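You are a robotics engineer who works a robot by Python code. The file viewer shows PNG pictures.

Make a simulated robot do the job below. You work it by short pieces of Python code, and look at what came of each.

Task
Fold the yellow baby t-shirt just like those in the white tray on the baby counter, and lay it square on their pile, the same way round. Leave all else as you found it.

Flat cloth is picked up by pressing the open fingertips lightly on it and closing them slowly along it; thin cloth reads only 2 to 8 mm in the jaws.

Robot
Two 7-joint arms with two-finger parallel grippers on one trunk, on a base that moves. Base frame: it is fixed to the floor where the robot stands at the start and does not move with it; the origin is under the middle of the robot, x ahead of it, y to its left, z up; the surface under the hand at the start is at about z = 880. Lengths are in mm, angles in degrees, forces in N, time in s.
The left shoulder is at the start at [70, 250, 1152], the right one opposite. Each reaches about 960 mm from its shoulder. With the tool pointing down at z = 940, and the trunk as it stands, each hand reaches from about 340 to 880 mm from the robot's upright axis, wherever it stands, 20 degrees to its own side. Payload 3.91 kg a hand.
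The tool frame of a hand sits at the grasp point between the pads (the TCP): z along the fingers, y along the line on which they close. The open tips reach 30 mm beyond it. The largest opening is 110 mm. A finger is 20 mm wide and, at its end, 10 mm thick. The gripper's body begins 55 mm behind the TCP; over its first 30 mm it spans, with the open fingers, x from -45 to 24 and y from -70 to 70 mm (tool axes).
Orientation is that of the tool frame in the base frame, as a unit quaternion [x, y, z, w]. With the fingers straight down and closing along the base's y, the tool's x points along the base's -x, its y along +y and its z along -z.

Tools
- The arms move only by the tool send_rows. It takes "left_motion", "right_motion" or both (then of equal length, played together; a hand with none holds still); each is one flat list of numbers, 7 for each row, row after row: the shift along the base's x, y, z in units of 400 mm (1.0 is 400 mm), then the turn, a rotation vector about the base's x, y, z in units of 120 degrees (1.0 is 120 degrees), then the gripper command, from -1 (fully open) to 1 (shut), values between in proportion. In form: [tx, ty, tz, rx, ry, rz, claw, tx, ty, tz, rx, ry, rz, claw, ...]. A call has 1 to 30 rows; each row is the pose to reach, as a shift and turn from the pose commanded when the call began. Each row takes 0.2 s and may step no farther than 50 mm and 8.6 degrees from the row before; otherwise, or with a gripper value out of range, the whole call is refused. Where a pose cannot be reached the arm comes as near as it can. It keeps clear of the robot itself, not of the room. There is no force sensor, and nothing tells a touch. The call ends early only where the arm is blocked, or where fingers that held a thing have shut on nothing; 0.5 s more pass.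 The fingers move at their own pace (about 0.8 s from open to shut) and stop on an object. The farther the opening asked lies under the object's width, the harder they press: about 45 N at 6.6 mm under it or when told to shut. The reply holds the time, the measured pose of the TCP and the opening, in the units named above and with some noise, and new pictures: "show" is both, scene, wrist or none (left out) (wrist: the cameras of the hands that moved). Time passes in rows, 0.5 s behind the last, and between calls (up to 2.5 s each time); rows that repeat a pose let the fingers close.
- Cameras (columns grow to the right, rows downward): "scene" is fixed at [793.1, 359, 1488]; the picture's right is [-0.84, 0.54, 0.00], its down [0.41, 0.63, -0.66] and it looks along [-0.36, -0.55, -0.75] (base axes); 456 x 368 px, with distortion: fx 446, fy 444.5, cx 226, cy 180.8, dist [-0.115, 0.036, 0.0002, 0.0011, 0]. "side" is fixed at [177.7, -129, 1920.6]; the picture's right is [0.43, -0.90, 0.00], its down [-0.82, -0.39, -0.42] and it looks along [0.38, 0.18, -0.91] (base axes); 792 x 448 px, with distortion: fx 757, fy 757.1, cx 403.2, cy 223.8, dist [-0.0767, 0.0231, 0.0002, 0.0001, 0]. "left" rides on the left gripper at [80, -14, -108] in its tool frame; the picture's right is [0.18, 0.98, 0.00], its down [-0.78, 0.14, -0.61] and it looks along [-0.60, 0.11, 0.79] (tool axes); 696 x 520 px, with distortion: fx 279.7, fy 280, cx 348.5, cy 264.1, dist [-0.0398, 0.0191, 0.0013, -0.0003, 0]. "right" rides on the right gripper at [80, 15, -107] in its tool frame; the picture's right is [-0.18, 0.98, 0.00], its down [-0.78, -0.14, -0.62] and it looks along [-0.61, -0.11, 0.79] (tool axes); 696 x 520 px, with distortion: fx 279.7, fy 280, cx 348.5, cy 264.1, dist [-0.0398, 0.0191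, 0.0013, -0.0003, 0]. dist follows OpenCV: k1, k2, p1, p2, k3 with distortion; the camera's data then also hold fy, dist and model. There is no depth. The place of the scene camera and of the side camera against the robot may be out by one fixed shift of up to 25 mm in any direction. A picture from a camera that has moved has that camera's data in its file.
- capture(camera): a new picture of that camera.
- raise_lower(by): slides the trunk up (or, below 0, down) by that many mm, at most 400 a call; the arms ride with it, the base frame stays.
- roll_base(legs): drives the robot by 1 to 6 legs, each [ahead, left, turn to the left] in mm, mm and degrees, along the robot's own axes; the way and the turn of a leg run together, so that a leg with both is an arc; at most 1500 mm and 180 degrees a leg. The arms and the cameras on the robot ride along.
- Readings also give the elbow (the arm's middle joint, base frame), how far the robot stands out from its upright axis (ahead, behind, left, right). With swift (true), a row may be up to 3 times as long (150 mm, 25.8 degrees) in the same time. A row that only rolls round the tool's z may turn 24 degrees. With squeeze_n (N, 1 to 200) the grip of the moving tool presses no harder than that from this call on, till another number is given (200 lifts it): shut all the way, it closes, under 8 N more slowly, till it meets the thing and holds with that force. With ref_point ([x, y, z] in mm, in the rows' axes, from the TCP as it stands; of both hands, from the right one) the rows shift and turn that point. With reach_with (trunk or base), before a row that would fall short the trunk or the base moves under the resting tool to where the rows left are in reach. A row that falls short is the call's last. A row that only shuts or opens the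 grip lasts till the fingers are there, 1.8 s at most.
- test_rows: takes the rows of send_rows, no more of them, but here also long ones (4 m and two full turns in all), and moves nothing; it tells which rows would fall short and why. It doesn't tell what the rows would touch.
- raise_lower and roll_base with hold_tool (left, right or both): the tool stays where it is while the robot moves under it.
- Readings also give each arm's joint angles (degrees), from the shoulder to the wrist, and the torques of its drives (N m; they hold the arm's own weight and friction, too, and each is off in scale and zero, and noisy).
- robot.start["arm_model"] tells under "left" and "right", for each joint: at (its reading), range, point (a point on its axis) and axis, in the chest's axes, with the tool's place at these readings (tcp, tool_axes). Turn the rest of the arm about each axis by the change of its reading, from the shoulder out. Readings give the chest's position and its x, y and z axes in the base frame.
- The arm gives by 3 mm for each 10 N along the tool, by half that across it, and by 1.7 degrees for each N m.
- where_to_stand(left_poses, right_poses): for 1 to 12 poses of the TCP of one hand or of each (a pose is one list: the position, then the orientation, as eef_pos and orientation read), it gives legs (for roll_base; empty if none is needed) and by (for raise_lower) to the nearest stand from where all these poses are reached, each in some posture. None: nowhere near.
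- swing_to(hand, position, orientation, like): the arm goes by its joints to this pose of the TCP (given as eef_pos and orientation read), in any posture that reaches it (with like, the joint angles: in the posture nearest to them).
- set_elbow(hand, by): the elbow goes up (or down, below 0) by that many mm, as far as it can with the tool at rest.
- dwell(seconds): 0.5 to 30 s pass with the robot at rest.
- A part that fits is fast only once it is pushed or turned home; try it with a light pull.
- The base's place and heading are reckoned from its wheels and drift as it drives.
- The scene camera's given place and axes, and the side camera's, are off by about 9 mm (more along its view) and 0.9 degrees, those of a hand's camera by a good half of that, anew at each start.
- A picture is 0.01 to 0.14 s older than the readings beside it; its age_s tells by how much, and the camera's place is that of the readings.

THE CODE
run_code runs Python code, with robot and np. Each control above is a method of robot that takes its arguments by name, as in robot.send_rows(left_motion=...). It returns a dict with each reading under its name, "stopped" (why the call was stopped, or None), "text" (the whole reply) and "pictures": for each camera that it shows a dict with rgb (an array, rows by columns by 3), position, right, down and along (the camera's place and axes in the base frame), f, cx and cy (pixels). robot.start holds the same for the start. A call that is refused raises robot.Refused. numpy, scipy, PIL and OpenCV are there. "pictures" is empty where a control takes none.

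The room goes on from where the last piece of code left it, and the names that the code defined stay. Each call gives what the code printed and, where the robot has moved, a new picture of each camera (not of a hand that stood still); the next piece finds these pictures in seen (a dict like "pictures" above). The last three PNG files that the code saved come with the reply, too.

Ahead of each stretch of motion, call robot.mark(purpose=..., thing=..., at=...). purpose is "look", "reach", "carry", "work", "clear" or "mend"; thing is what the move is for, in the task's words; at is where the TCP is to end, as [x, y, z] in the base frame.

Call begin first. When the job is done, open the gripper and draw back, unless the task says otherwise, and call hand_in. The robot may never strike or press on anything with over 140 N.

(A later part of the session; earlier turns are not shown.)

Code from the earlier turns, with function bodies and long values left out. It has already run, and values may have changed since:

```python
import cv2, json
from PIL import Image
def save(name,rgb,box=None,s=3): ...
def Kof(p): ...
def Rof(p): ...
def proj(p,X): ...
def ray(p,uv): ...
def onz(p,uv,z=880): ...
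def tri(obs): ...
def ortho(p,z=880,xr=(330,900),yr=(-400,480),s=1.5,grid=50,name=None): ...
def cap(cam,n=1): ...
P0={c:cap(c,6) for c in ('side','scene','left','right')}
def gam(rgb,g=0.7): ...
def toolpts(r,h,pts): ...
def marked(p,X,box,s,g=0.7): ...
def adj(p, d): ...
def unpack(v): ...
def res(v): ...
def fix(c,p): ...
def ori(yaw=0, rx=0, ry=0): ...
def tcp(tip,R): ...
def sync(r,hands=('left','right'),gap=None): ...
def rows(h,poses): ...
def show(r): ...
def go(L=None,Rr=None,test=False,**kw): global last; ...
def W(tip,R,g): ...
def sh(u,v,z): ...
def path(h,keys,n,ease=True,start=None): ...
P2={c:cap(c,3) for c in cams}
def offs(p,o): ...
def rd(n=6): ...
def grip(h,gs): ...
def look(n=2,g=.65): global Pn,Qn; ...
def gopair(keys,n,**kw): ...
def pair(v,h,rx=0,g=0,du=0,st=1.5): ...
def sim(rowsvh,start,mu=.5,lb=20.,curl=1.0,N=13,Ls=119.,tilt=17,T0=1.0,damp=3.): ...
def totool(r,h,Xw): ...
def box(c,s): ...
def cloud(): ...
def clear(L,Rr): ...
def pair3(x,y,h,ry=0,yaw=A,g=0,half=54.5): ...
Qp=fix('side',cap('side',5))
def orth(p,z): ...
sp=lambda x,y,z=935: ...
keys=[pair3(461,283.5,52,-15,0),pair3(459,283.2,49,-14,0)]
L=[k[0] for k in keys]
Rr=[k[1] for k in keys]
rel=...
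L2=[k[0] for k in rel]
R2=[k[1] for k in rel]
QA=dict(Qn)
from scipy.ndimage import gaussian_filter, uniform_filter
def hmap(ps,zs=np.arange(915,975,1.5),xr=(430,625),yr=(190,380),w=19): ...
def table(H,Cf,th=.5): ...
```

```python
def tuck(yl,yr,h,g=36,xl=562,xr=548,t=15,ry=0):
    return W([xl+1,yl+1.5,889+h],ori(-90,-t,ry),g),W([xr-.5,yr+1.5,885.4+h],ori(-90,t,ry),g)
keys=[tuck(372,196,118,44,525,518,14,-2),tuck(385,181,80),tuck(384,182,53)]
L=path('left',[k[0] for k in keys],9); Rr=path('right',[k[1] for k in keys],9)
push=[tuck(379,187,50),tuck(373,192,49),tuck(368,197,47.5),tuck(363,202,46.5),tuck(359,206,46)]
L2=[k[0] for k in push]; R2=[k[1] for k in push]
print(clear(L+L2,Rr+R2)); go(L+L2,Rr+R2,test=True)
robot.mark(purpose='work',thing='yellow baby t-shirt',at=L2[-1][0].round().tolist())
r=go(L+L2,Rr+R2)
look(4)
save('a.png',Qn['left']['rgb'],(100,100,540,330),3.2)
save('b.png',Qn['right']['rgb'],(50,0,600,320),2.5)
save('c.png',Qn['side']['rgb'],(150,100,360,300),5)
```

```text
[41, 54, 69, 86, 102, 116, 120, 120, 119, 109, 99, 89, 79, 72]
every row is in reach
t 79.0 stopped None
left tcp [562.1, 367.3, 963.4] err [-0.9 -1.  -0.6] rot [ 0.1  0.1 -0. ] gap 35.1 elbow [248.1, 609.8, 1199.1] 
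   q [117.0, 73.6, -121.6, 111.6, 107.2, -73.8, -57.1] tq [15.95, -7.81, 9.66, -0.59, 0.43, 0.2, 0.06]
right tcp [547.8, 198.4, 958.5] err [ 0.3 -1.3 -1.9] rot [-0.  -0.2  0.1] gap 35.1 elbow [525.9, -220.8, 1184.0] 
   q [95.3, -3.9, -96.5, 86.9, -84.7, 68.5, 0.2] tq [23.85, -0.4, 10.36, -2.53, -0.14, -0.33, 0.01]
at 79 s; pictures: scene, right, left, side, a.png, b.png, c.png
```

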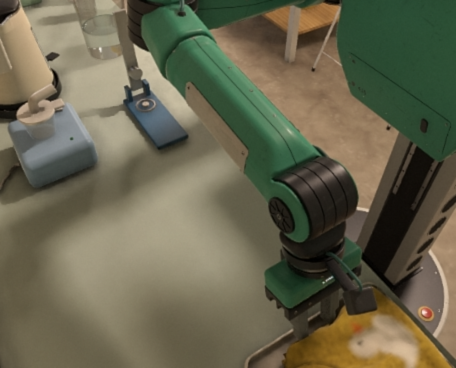

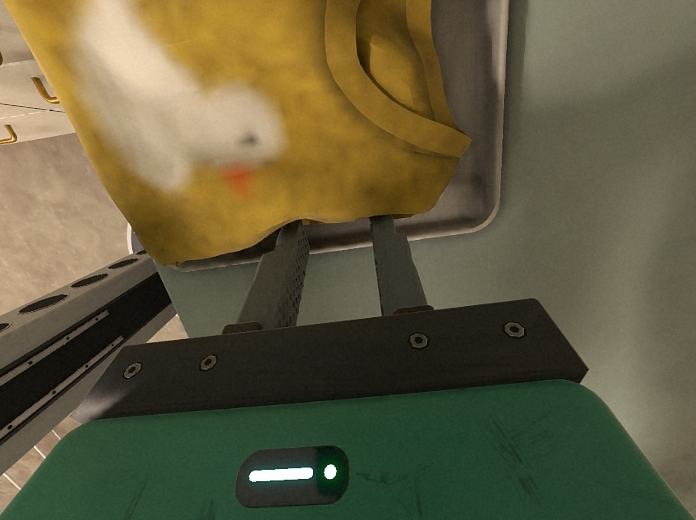

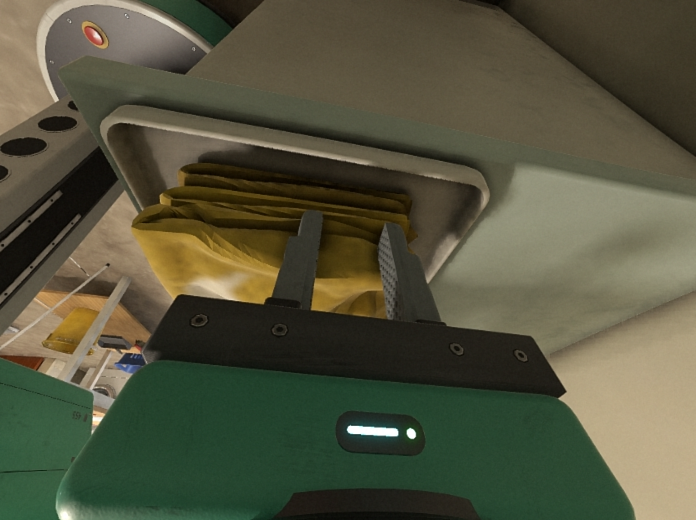

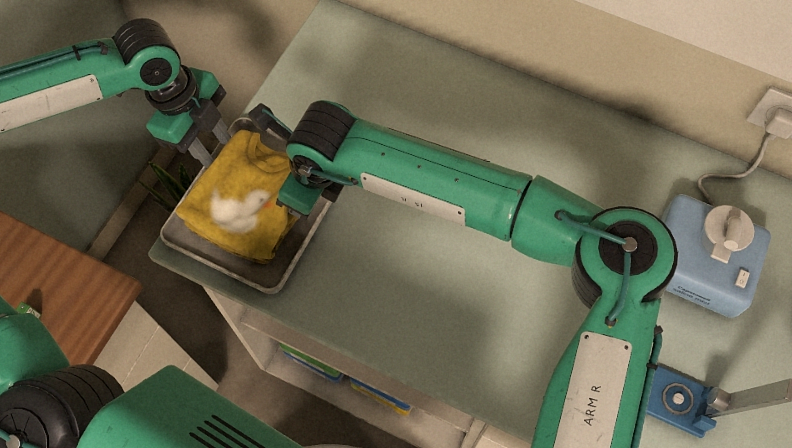

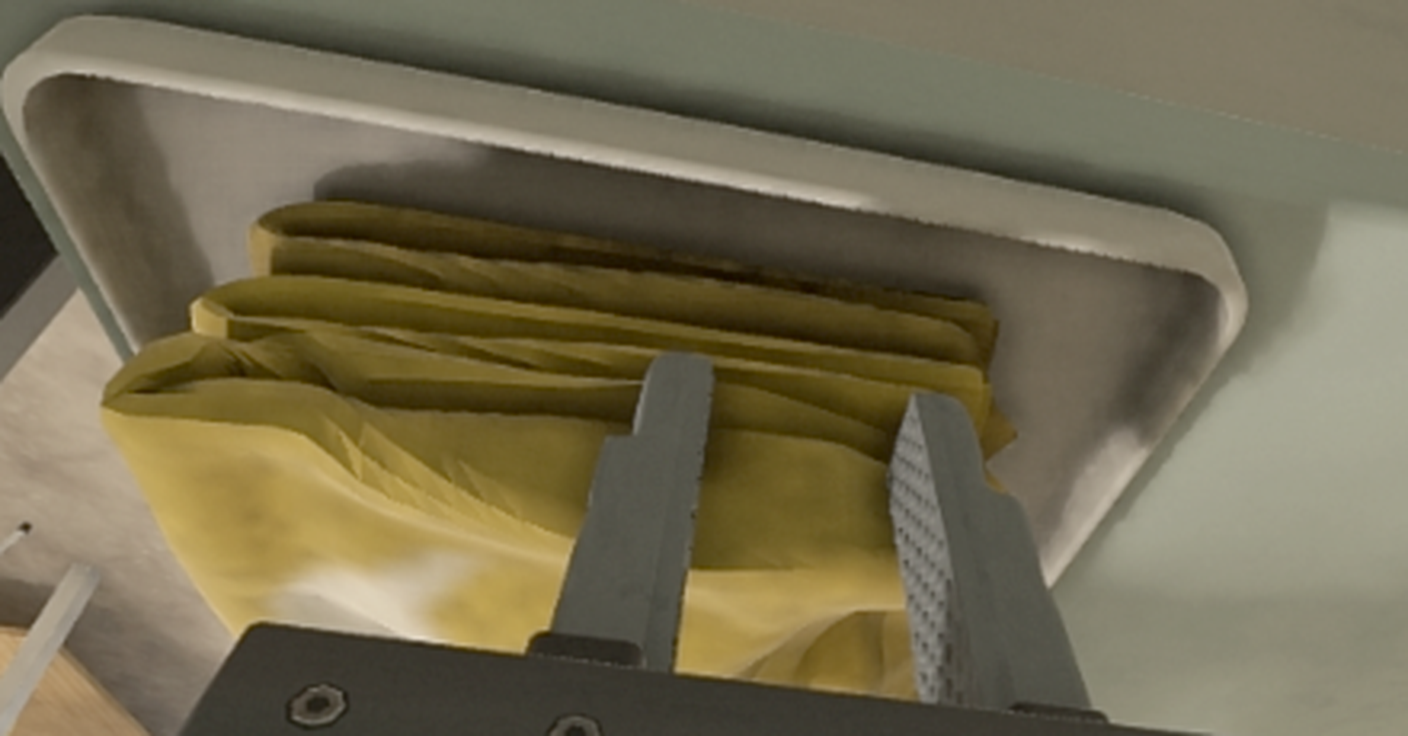

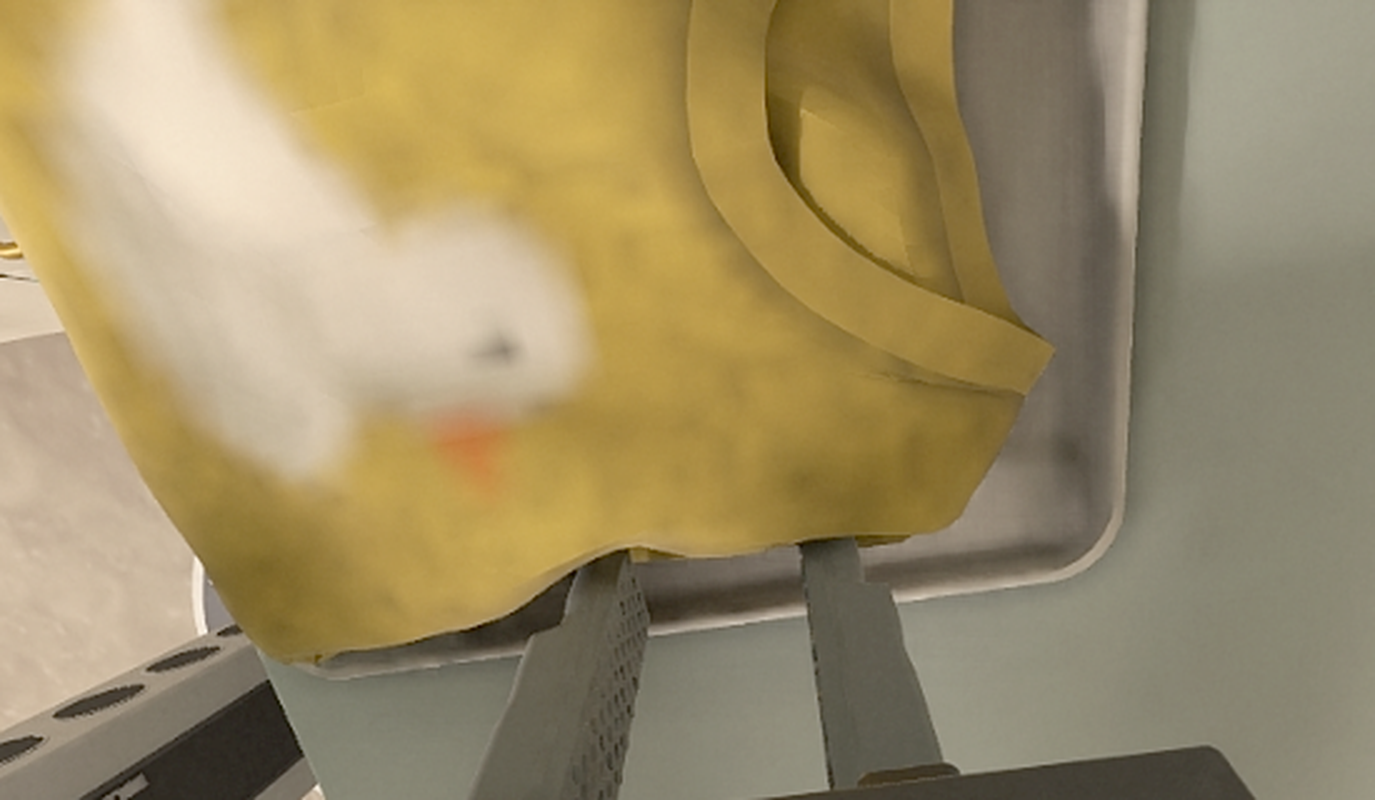

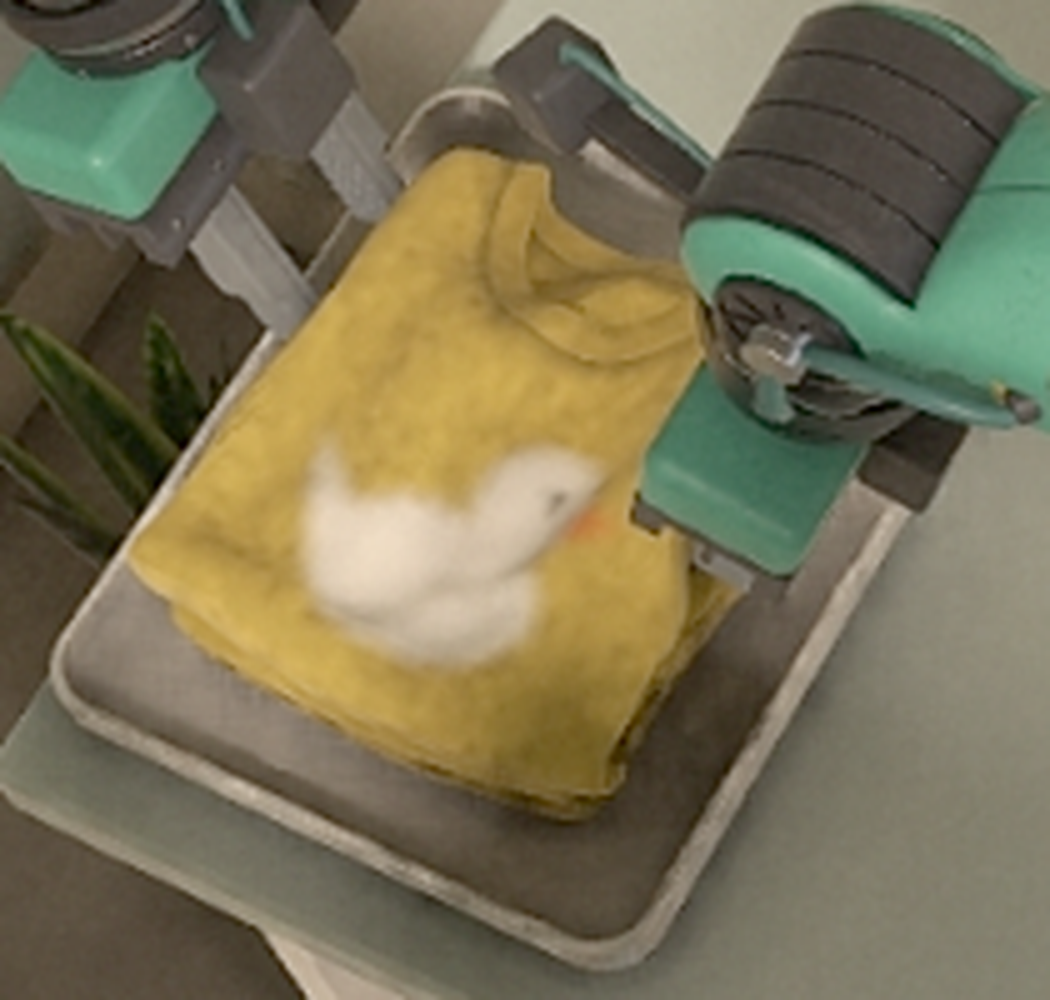

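```python
keys=[tuck(366,199,47),tuck(378,187,52),tuck(390,168,80,44),tuck(396,140,125,56)]
L=[k[0] for k in keys[:2]]; Rr=[k[1] for k in keys[:2]]
L+=path('left',[k[0] for k in keys[2:]],5,start=L[-1]); Rr+=path('right',[k[1] for k in keys[2:]],5,start=Rr[-1])
robot.mark(purpose='clear',thing='yellow baby t-shirt',at=L[-1][0].round().tolist())
r=go(L,Rr)
look(8,g=.75); QB=dict(Qn)
save('a.png',Qn['left']['rgb'],(100,80,540,330),3.2)
Image.fromarray(np.hstack([ortho(Qn[c],940,(400,680),(180,390),2.2,20) for c in ('side','left','scene')])).save('b.png')
save('c.png',Qn['side']['rgb'],(150,100,360,300),5)
table(*hmap([QB['left'],QB['side']])); table(*hmap([QB['scene'],QB['side']]))
```

```text
t 81.0 stopped None
left tcp [562.3, 404.3, 1042.5] err [-0.7 -1.  -0.5] rot [-0.  -0.1 -0.2] gap 55.9 elbow [227.1, 616.0, 1206.0] 
   q [123.3, 76.3, -116.9, 107.4, 111.7, -85.5, -60.9] tq [14.64, -10.87, 9.81, -1.26, 0.43, 0.3, 0.05]
right tcp [547.9, 131.8, 1037.2] err [ 0.4 -1.9 -2.2] rot [ 0.  -0.1  0.2] gap 56.2 elbow [522.1, -290.0, 1227.8] 
   q [100.9, 5.9, -91.3, 95.9, -79.5, 73.6, -0.3] tq [23.74, 0.54, 10.6, -2.76, -0.01, -0.16, 0.12]
      365  350  335  320  305  290  275  260  245  230  215  200
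610      .    .    .    .  930  928    .    .    .    .    .    .
595      .    .    .    .    .  933    .    .    .    .    .    .
580    939    .    .    .    .    .  943  943  934    .    .  964
565      .    .  952    .    .  948    .  946  946  948  951  964
550      .    .  952    .  955  951    .  946  946    .    .  958
535    942    .    .    .    .    .    .  945  945    .    .  960
520    943    .    .    .    .    .    .  945    .    .    .  960
505    945    .    .  951    .    .    .    .    .    .    .    .
490    946    .  949  951    .    .    .    .    .    .    .  951
475      .  952  948  949  948    .    .    .    .    .    .  951
460    952  952  949  948  946  945    .  948    .    .    .  952
445      .    .  946  946  939  943    .  948    .    .    .  954
      365  350  335  320  305  290  275  260  245  230  215  200
610      .    .    .    .    .    .    .    .    .    .    .    .
595      .    .    .    .    .    .    .    .  930    .    .  931
580      .    .    .    .    .    .    .    .    .    .  949    .
565      .    .    .    .    .    .    .    .    .  946  928  928
550      .    .    .    .    .    .    .    .  945  946    .    .
535      .    .    .    .    .  928    .  943  943  948  937  937
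520      .    .    .    .    .    .    .  943  945  949  937  936
505      .    .    .    .    .    .  945  945  949  951  939  937
490      .    .    .    .    .  951  943  946  949  949  940  939
475      .    .    .    .  948  943  943  946  948  948  943  940
460      .    .    .  973  948  945  946  946  946  946  943    .
445      .    .    .  973  936  939  961  963  936  948  951    .
at 81 s; pictures: scene, right, left, side, a.png, b.png, c.png
```

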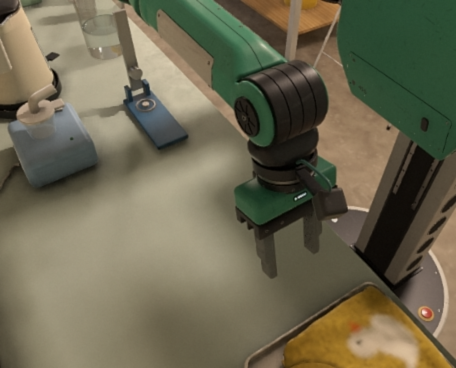

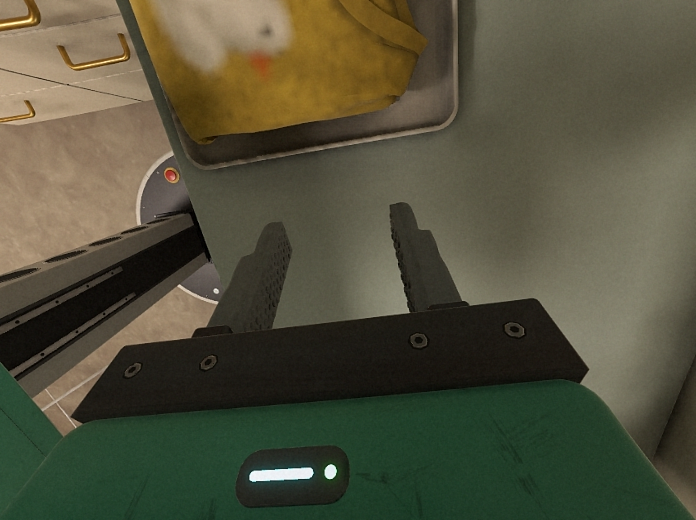

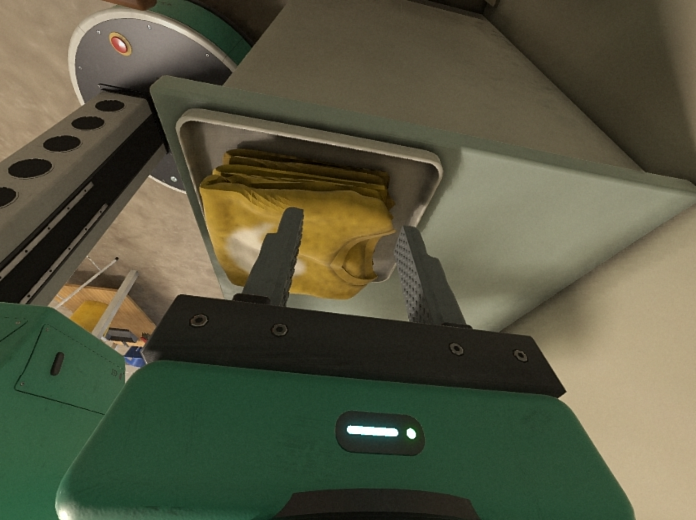

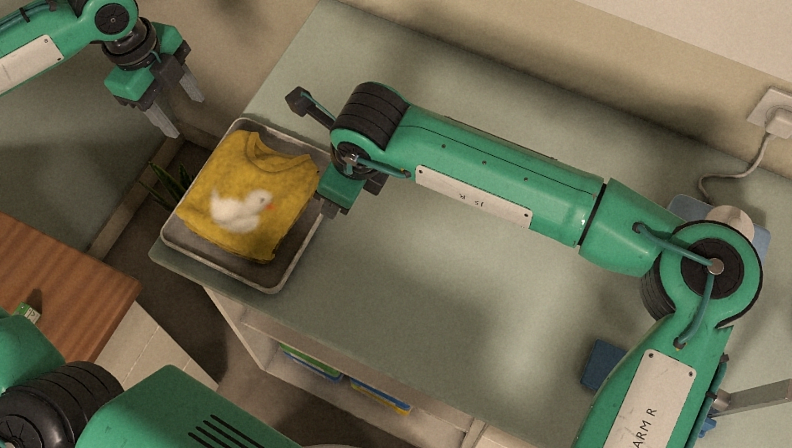

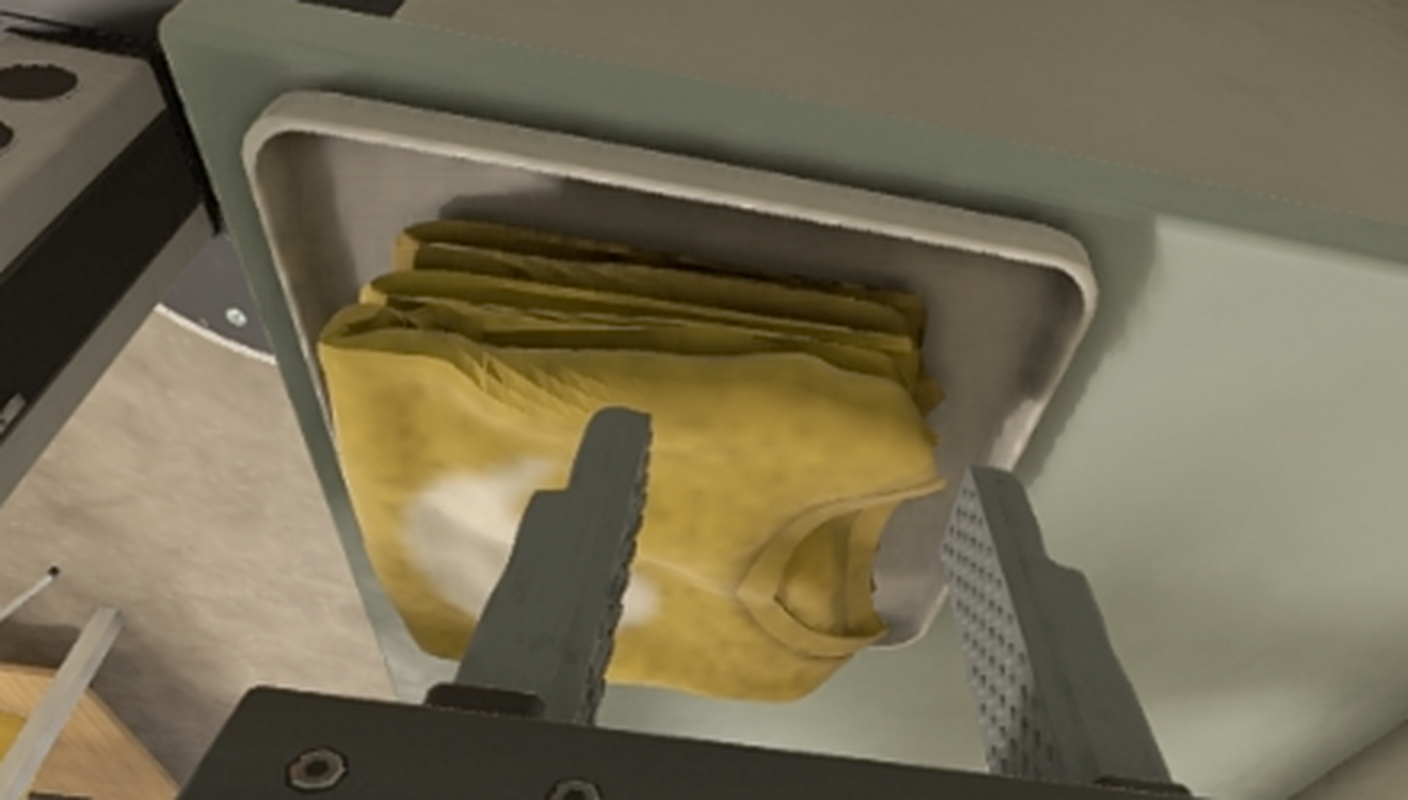

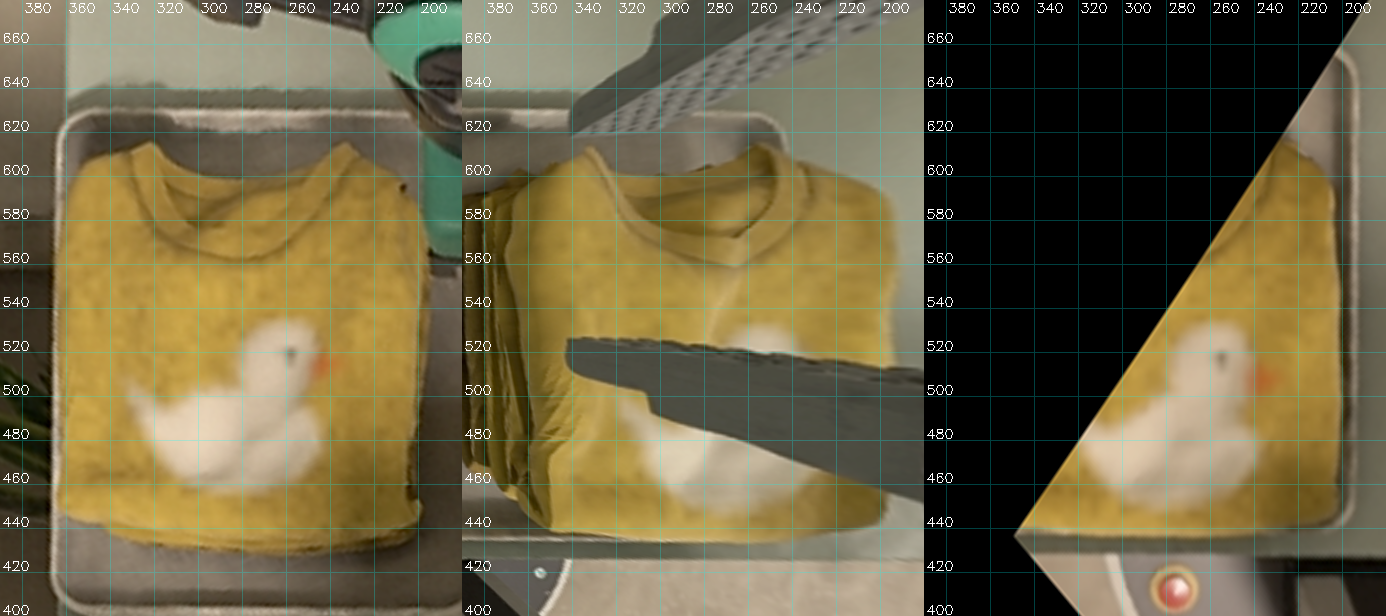

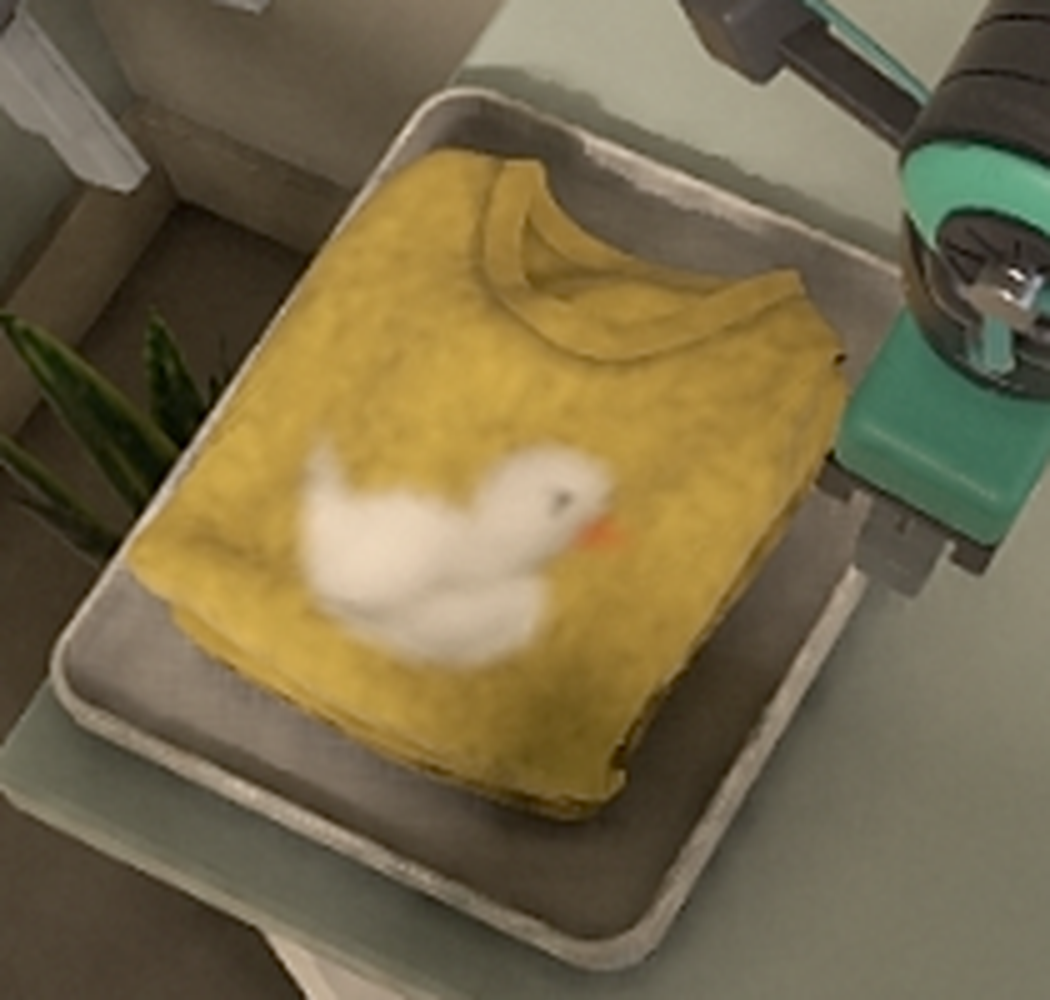

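```python
look(14,g=.8); QB=dict(Qn)
def hmap2(ps,zs=np.arange(922,972,1.5),xr=(430,625),yr=(190,380),w=9):
    sc=[]
    for z in zs:
        I=[]
        for p in ps:
            g=ortho(p,z,xr,yr,1,0).astype(float); m=((g[...,0]-g[...,2])>18).astype(float); g=np.log(g[...,0]+g[...,1]+10)
            d=np.clip(gaussian_filter(g,1.1)-gaussian_filter(g,3.2),-.015,.015)*m; I.append(d)
        a,b=I; sc.append(gaussian_filter(a*b,w)/np.sqrt(gaussian_filter(a*a,w)*gaussian_filter(b*b,w)+1e-12))
    sc=np.array(sc); return zs[sc.argmax(0)],sc.max(0)
table(*hmap2([QB['left'],QB['side']]),th=.35)
# old outline of the pile drawn over the new top view
old=ortho(Qp,919,(400,680),(170,410),3.5,0); m=((old[...,0].astype(int)-old[...,2])>60).astype(np.uint8); m=cv2.morphologyEx(m,cv2.MORPH_CLOSE,np.ones((9,9)))
cs=max(cv2.findContours(m,cv2.RETR_EXTERNAL,cv2.CHAIN_APPROX_NONE)[0],key=cv2.contourArea)
new=ortho(QB['side'],941,(400,680),(170,410),3.5,20); cv2.drawContours(new,[cs],-1,(255,0,0),1); Image.fromarray(new).save('a.png')
Image.fromarray(np.hstack([marked(P0['scene'],None,(0,0,228,200),3),marked(Pn['scene'],None,(0,0,228,200),3)])).save('b.png')
Image.fromarray(np.hstack([marked(P2['side'],None,(560,60,792,448),2.8),marked(Pn['side'],None,(560,60,792,448),2.8)])).save('c.png')
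```

```text
365  350  335  320  305  290  275  260  245  230  215  200
610      .    .    .  931  931  932    .    .    .    .    .    .
595      .  944  944  931  931  934  937    .    .    .    .    .
580      .  949    .    .    .    .  943  943  946  946  950  950
565      .  950  952    .  949  947  946  946  946  947  950  944
550      .  952  953  955  955  949  944  946  946  947  950  943
535    941    .  953    .  956    .  943  944  944    .    .  943
520      .  950    .    .    .    .    .  944    .    .    .  943
505      .    .    .    .    .    .    .    .    .    .    .    .
490      .    .  949  950  950    .    .    .    .    .    .    .
475      .  950  947  949  947  944  944    .    .    .    .    .
460      .  952  949  947  946  944  932  949  947    .    .    .
445      .    .  949  946  938  944  962  947    .    .    .  952
at 81 s; pictures: a.png, b.png, c.png
```

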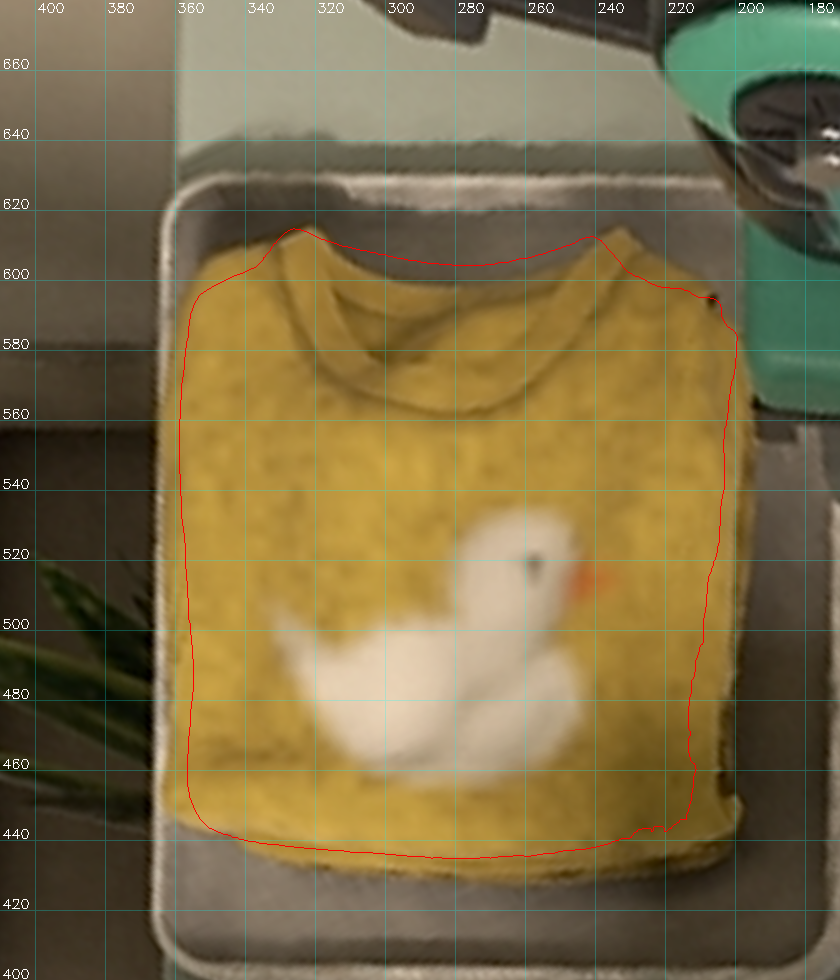

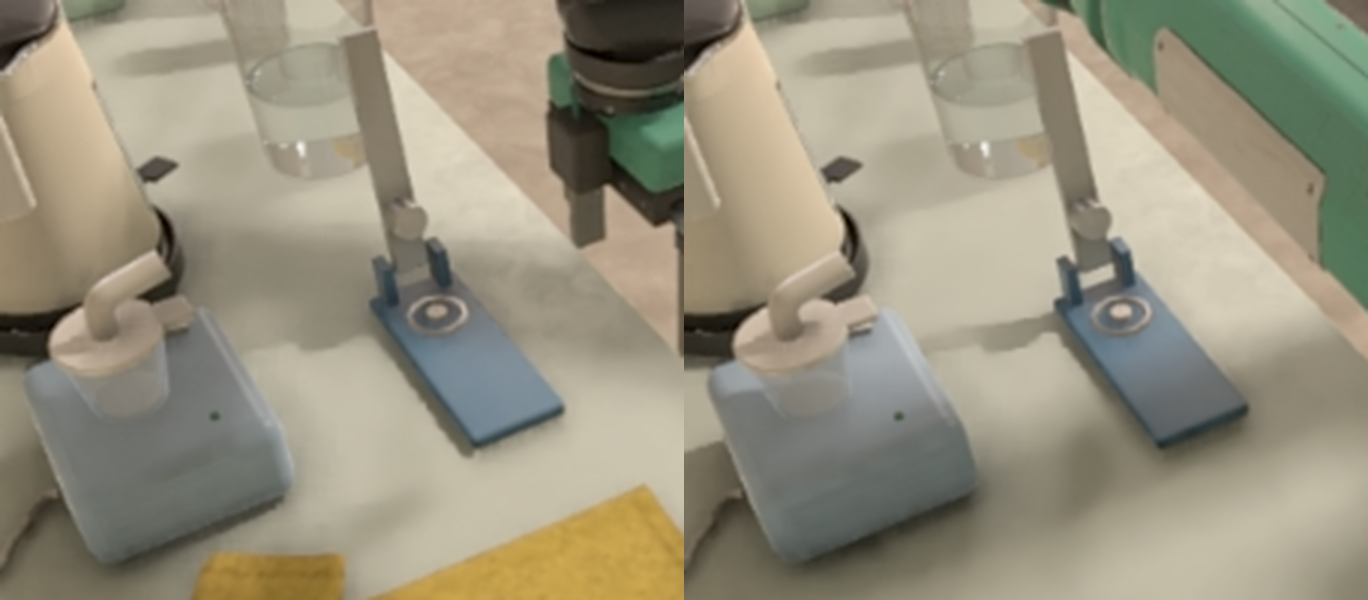

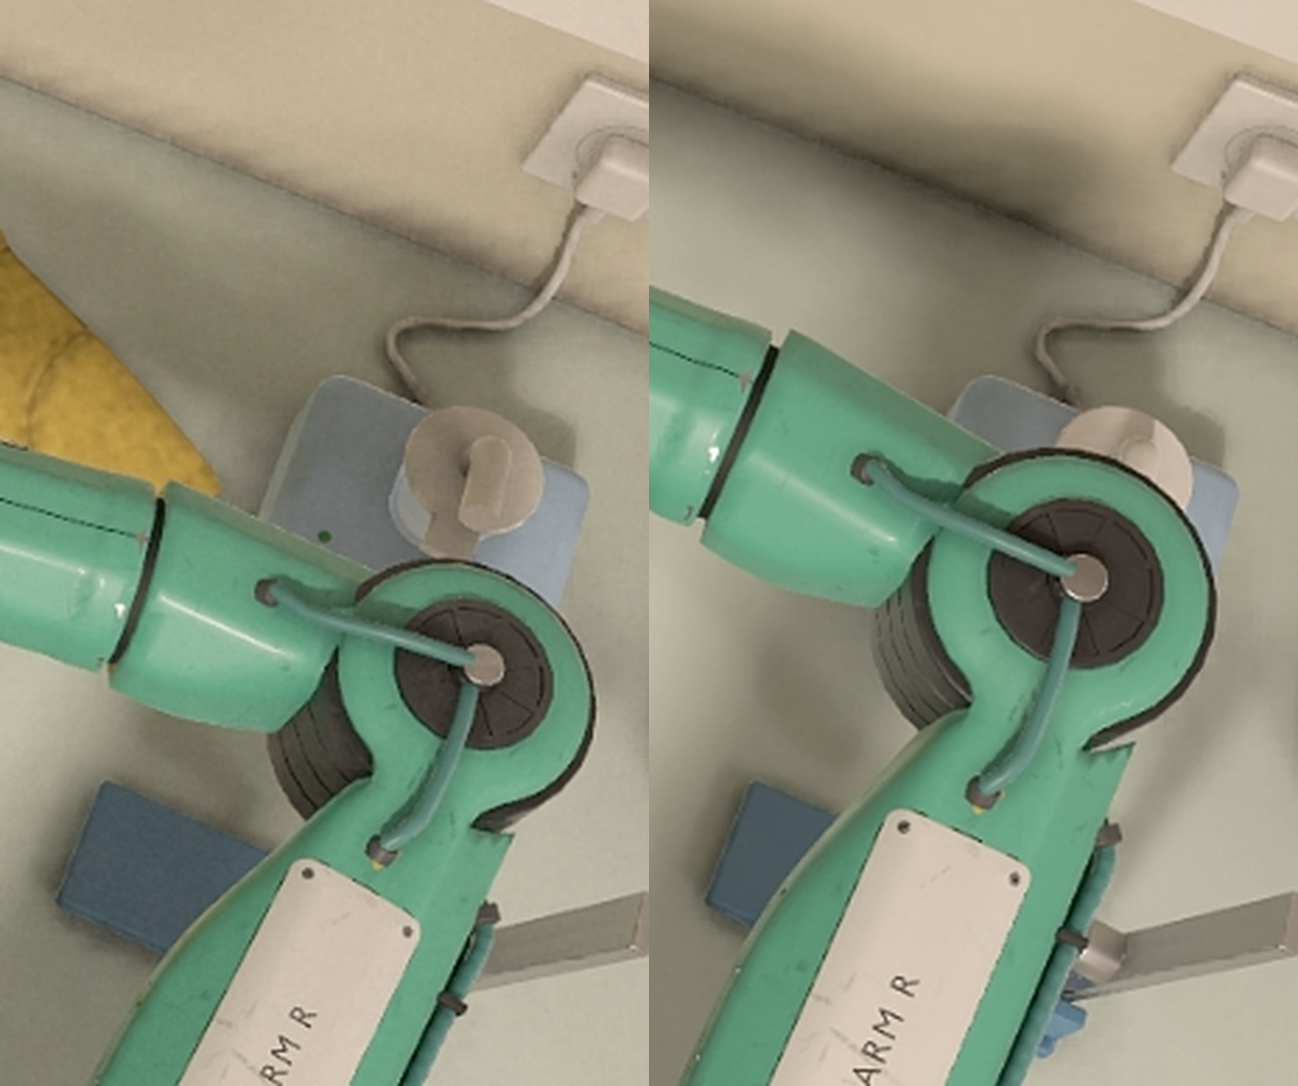

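```python
k=tuck(400,75,195,110,520,490,10)
L=path('left',[k[0]],6); Rr=path('right',[k[1]],6); go(L,Rr,test=True)
robot.mark(purpose='clear',thing='yellow baby t-shirt',at=L[-1][0].round().tolist())
r=go(L,Rr)
look(4,g=.8); save('a.png',Qn['side']['rgb'],(140,100,380,310),5)
```

```text
every row is in reach
t 82.8 stopped None
left tcp [520.7, 405.4, 1113.0] err [-0.3 -1.3 -0.5] rot [-0.1 -0.1 -0.1] gap 109.9 elbow [207.0, 618.9, 1209.9] 
   q [130.4, 78.5, -111.5, 112.1, 112.4, -97.9, -54.8] tq [12.28, -12.35, 9.36, -2.31, 0.46, 0.28, -0.1]
right tcp [489.6, 69.4, 1108.1] err [ 0.1 -1.9 -1.8] rot [ 0.1  0.  -0. ] gap 109.9 elbow [502.1, -336.0, 1282.0] 
   q [109.2, 12.6, -87.0, 107.3, -71.2, 81.0, 5.6] tq [22.41, 0.56, 9.5, -4.71, -0.04, -0.02, 0.02]
at 83 s; pictures: scene, right, left, side, a.png
```

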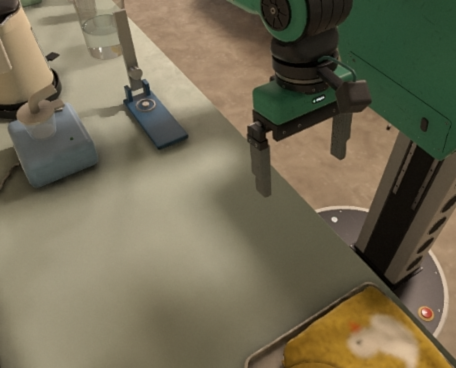

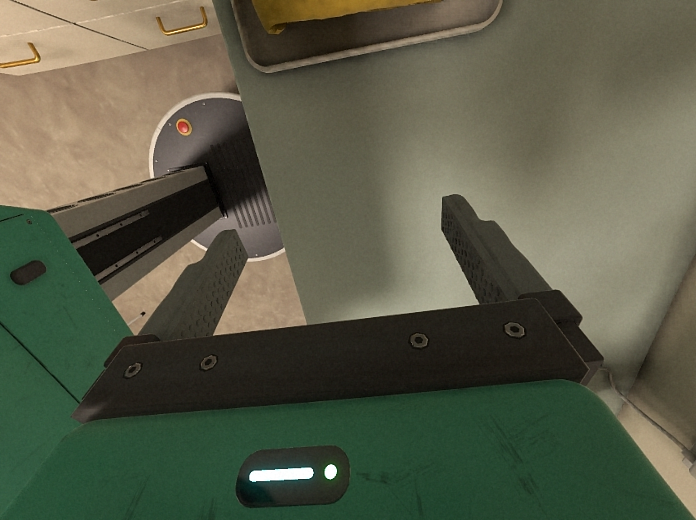

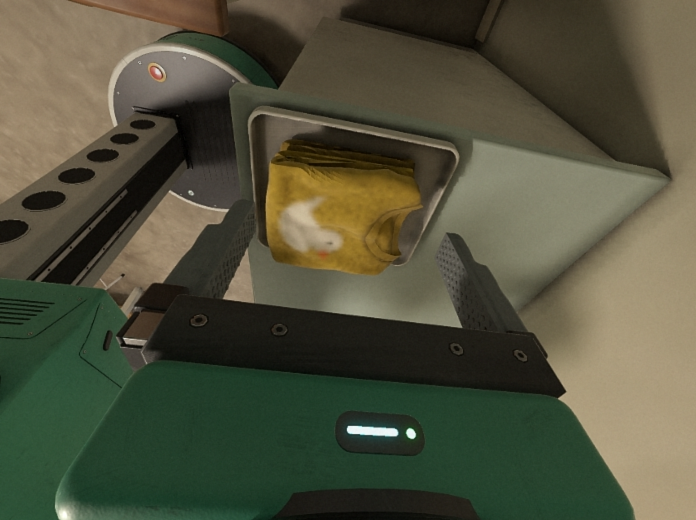

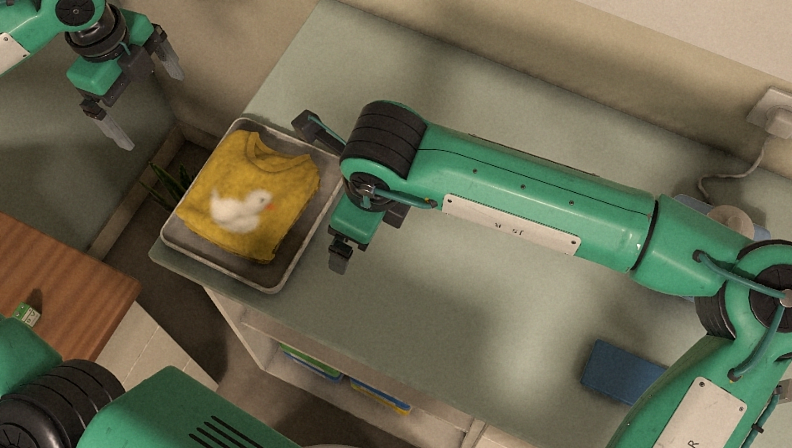

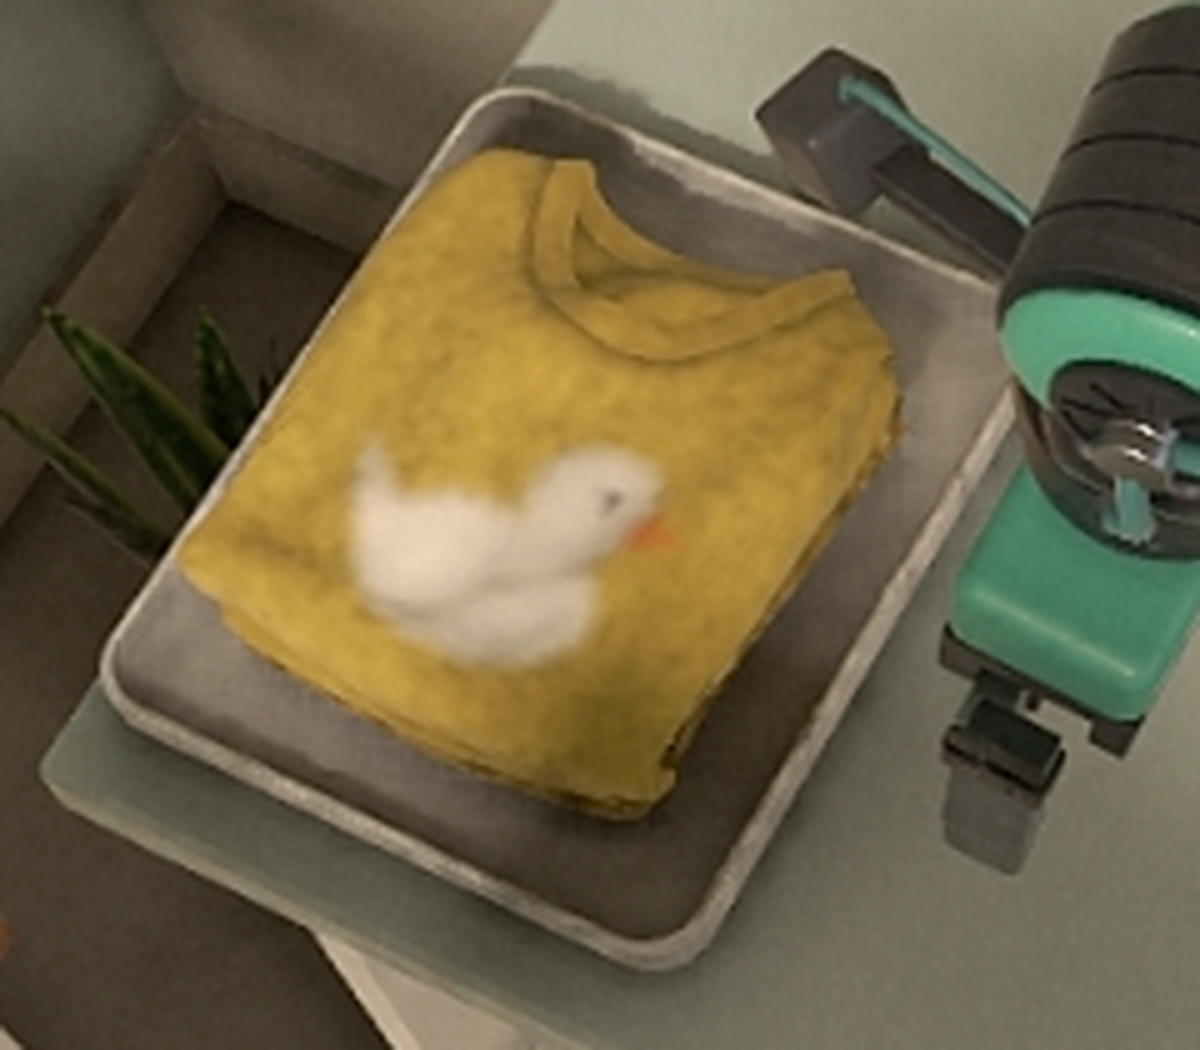

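Request:
hand_in()

```text
Handed in.
```

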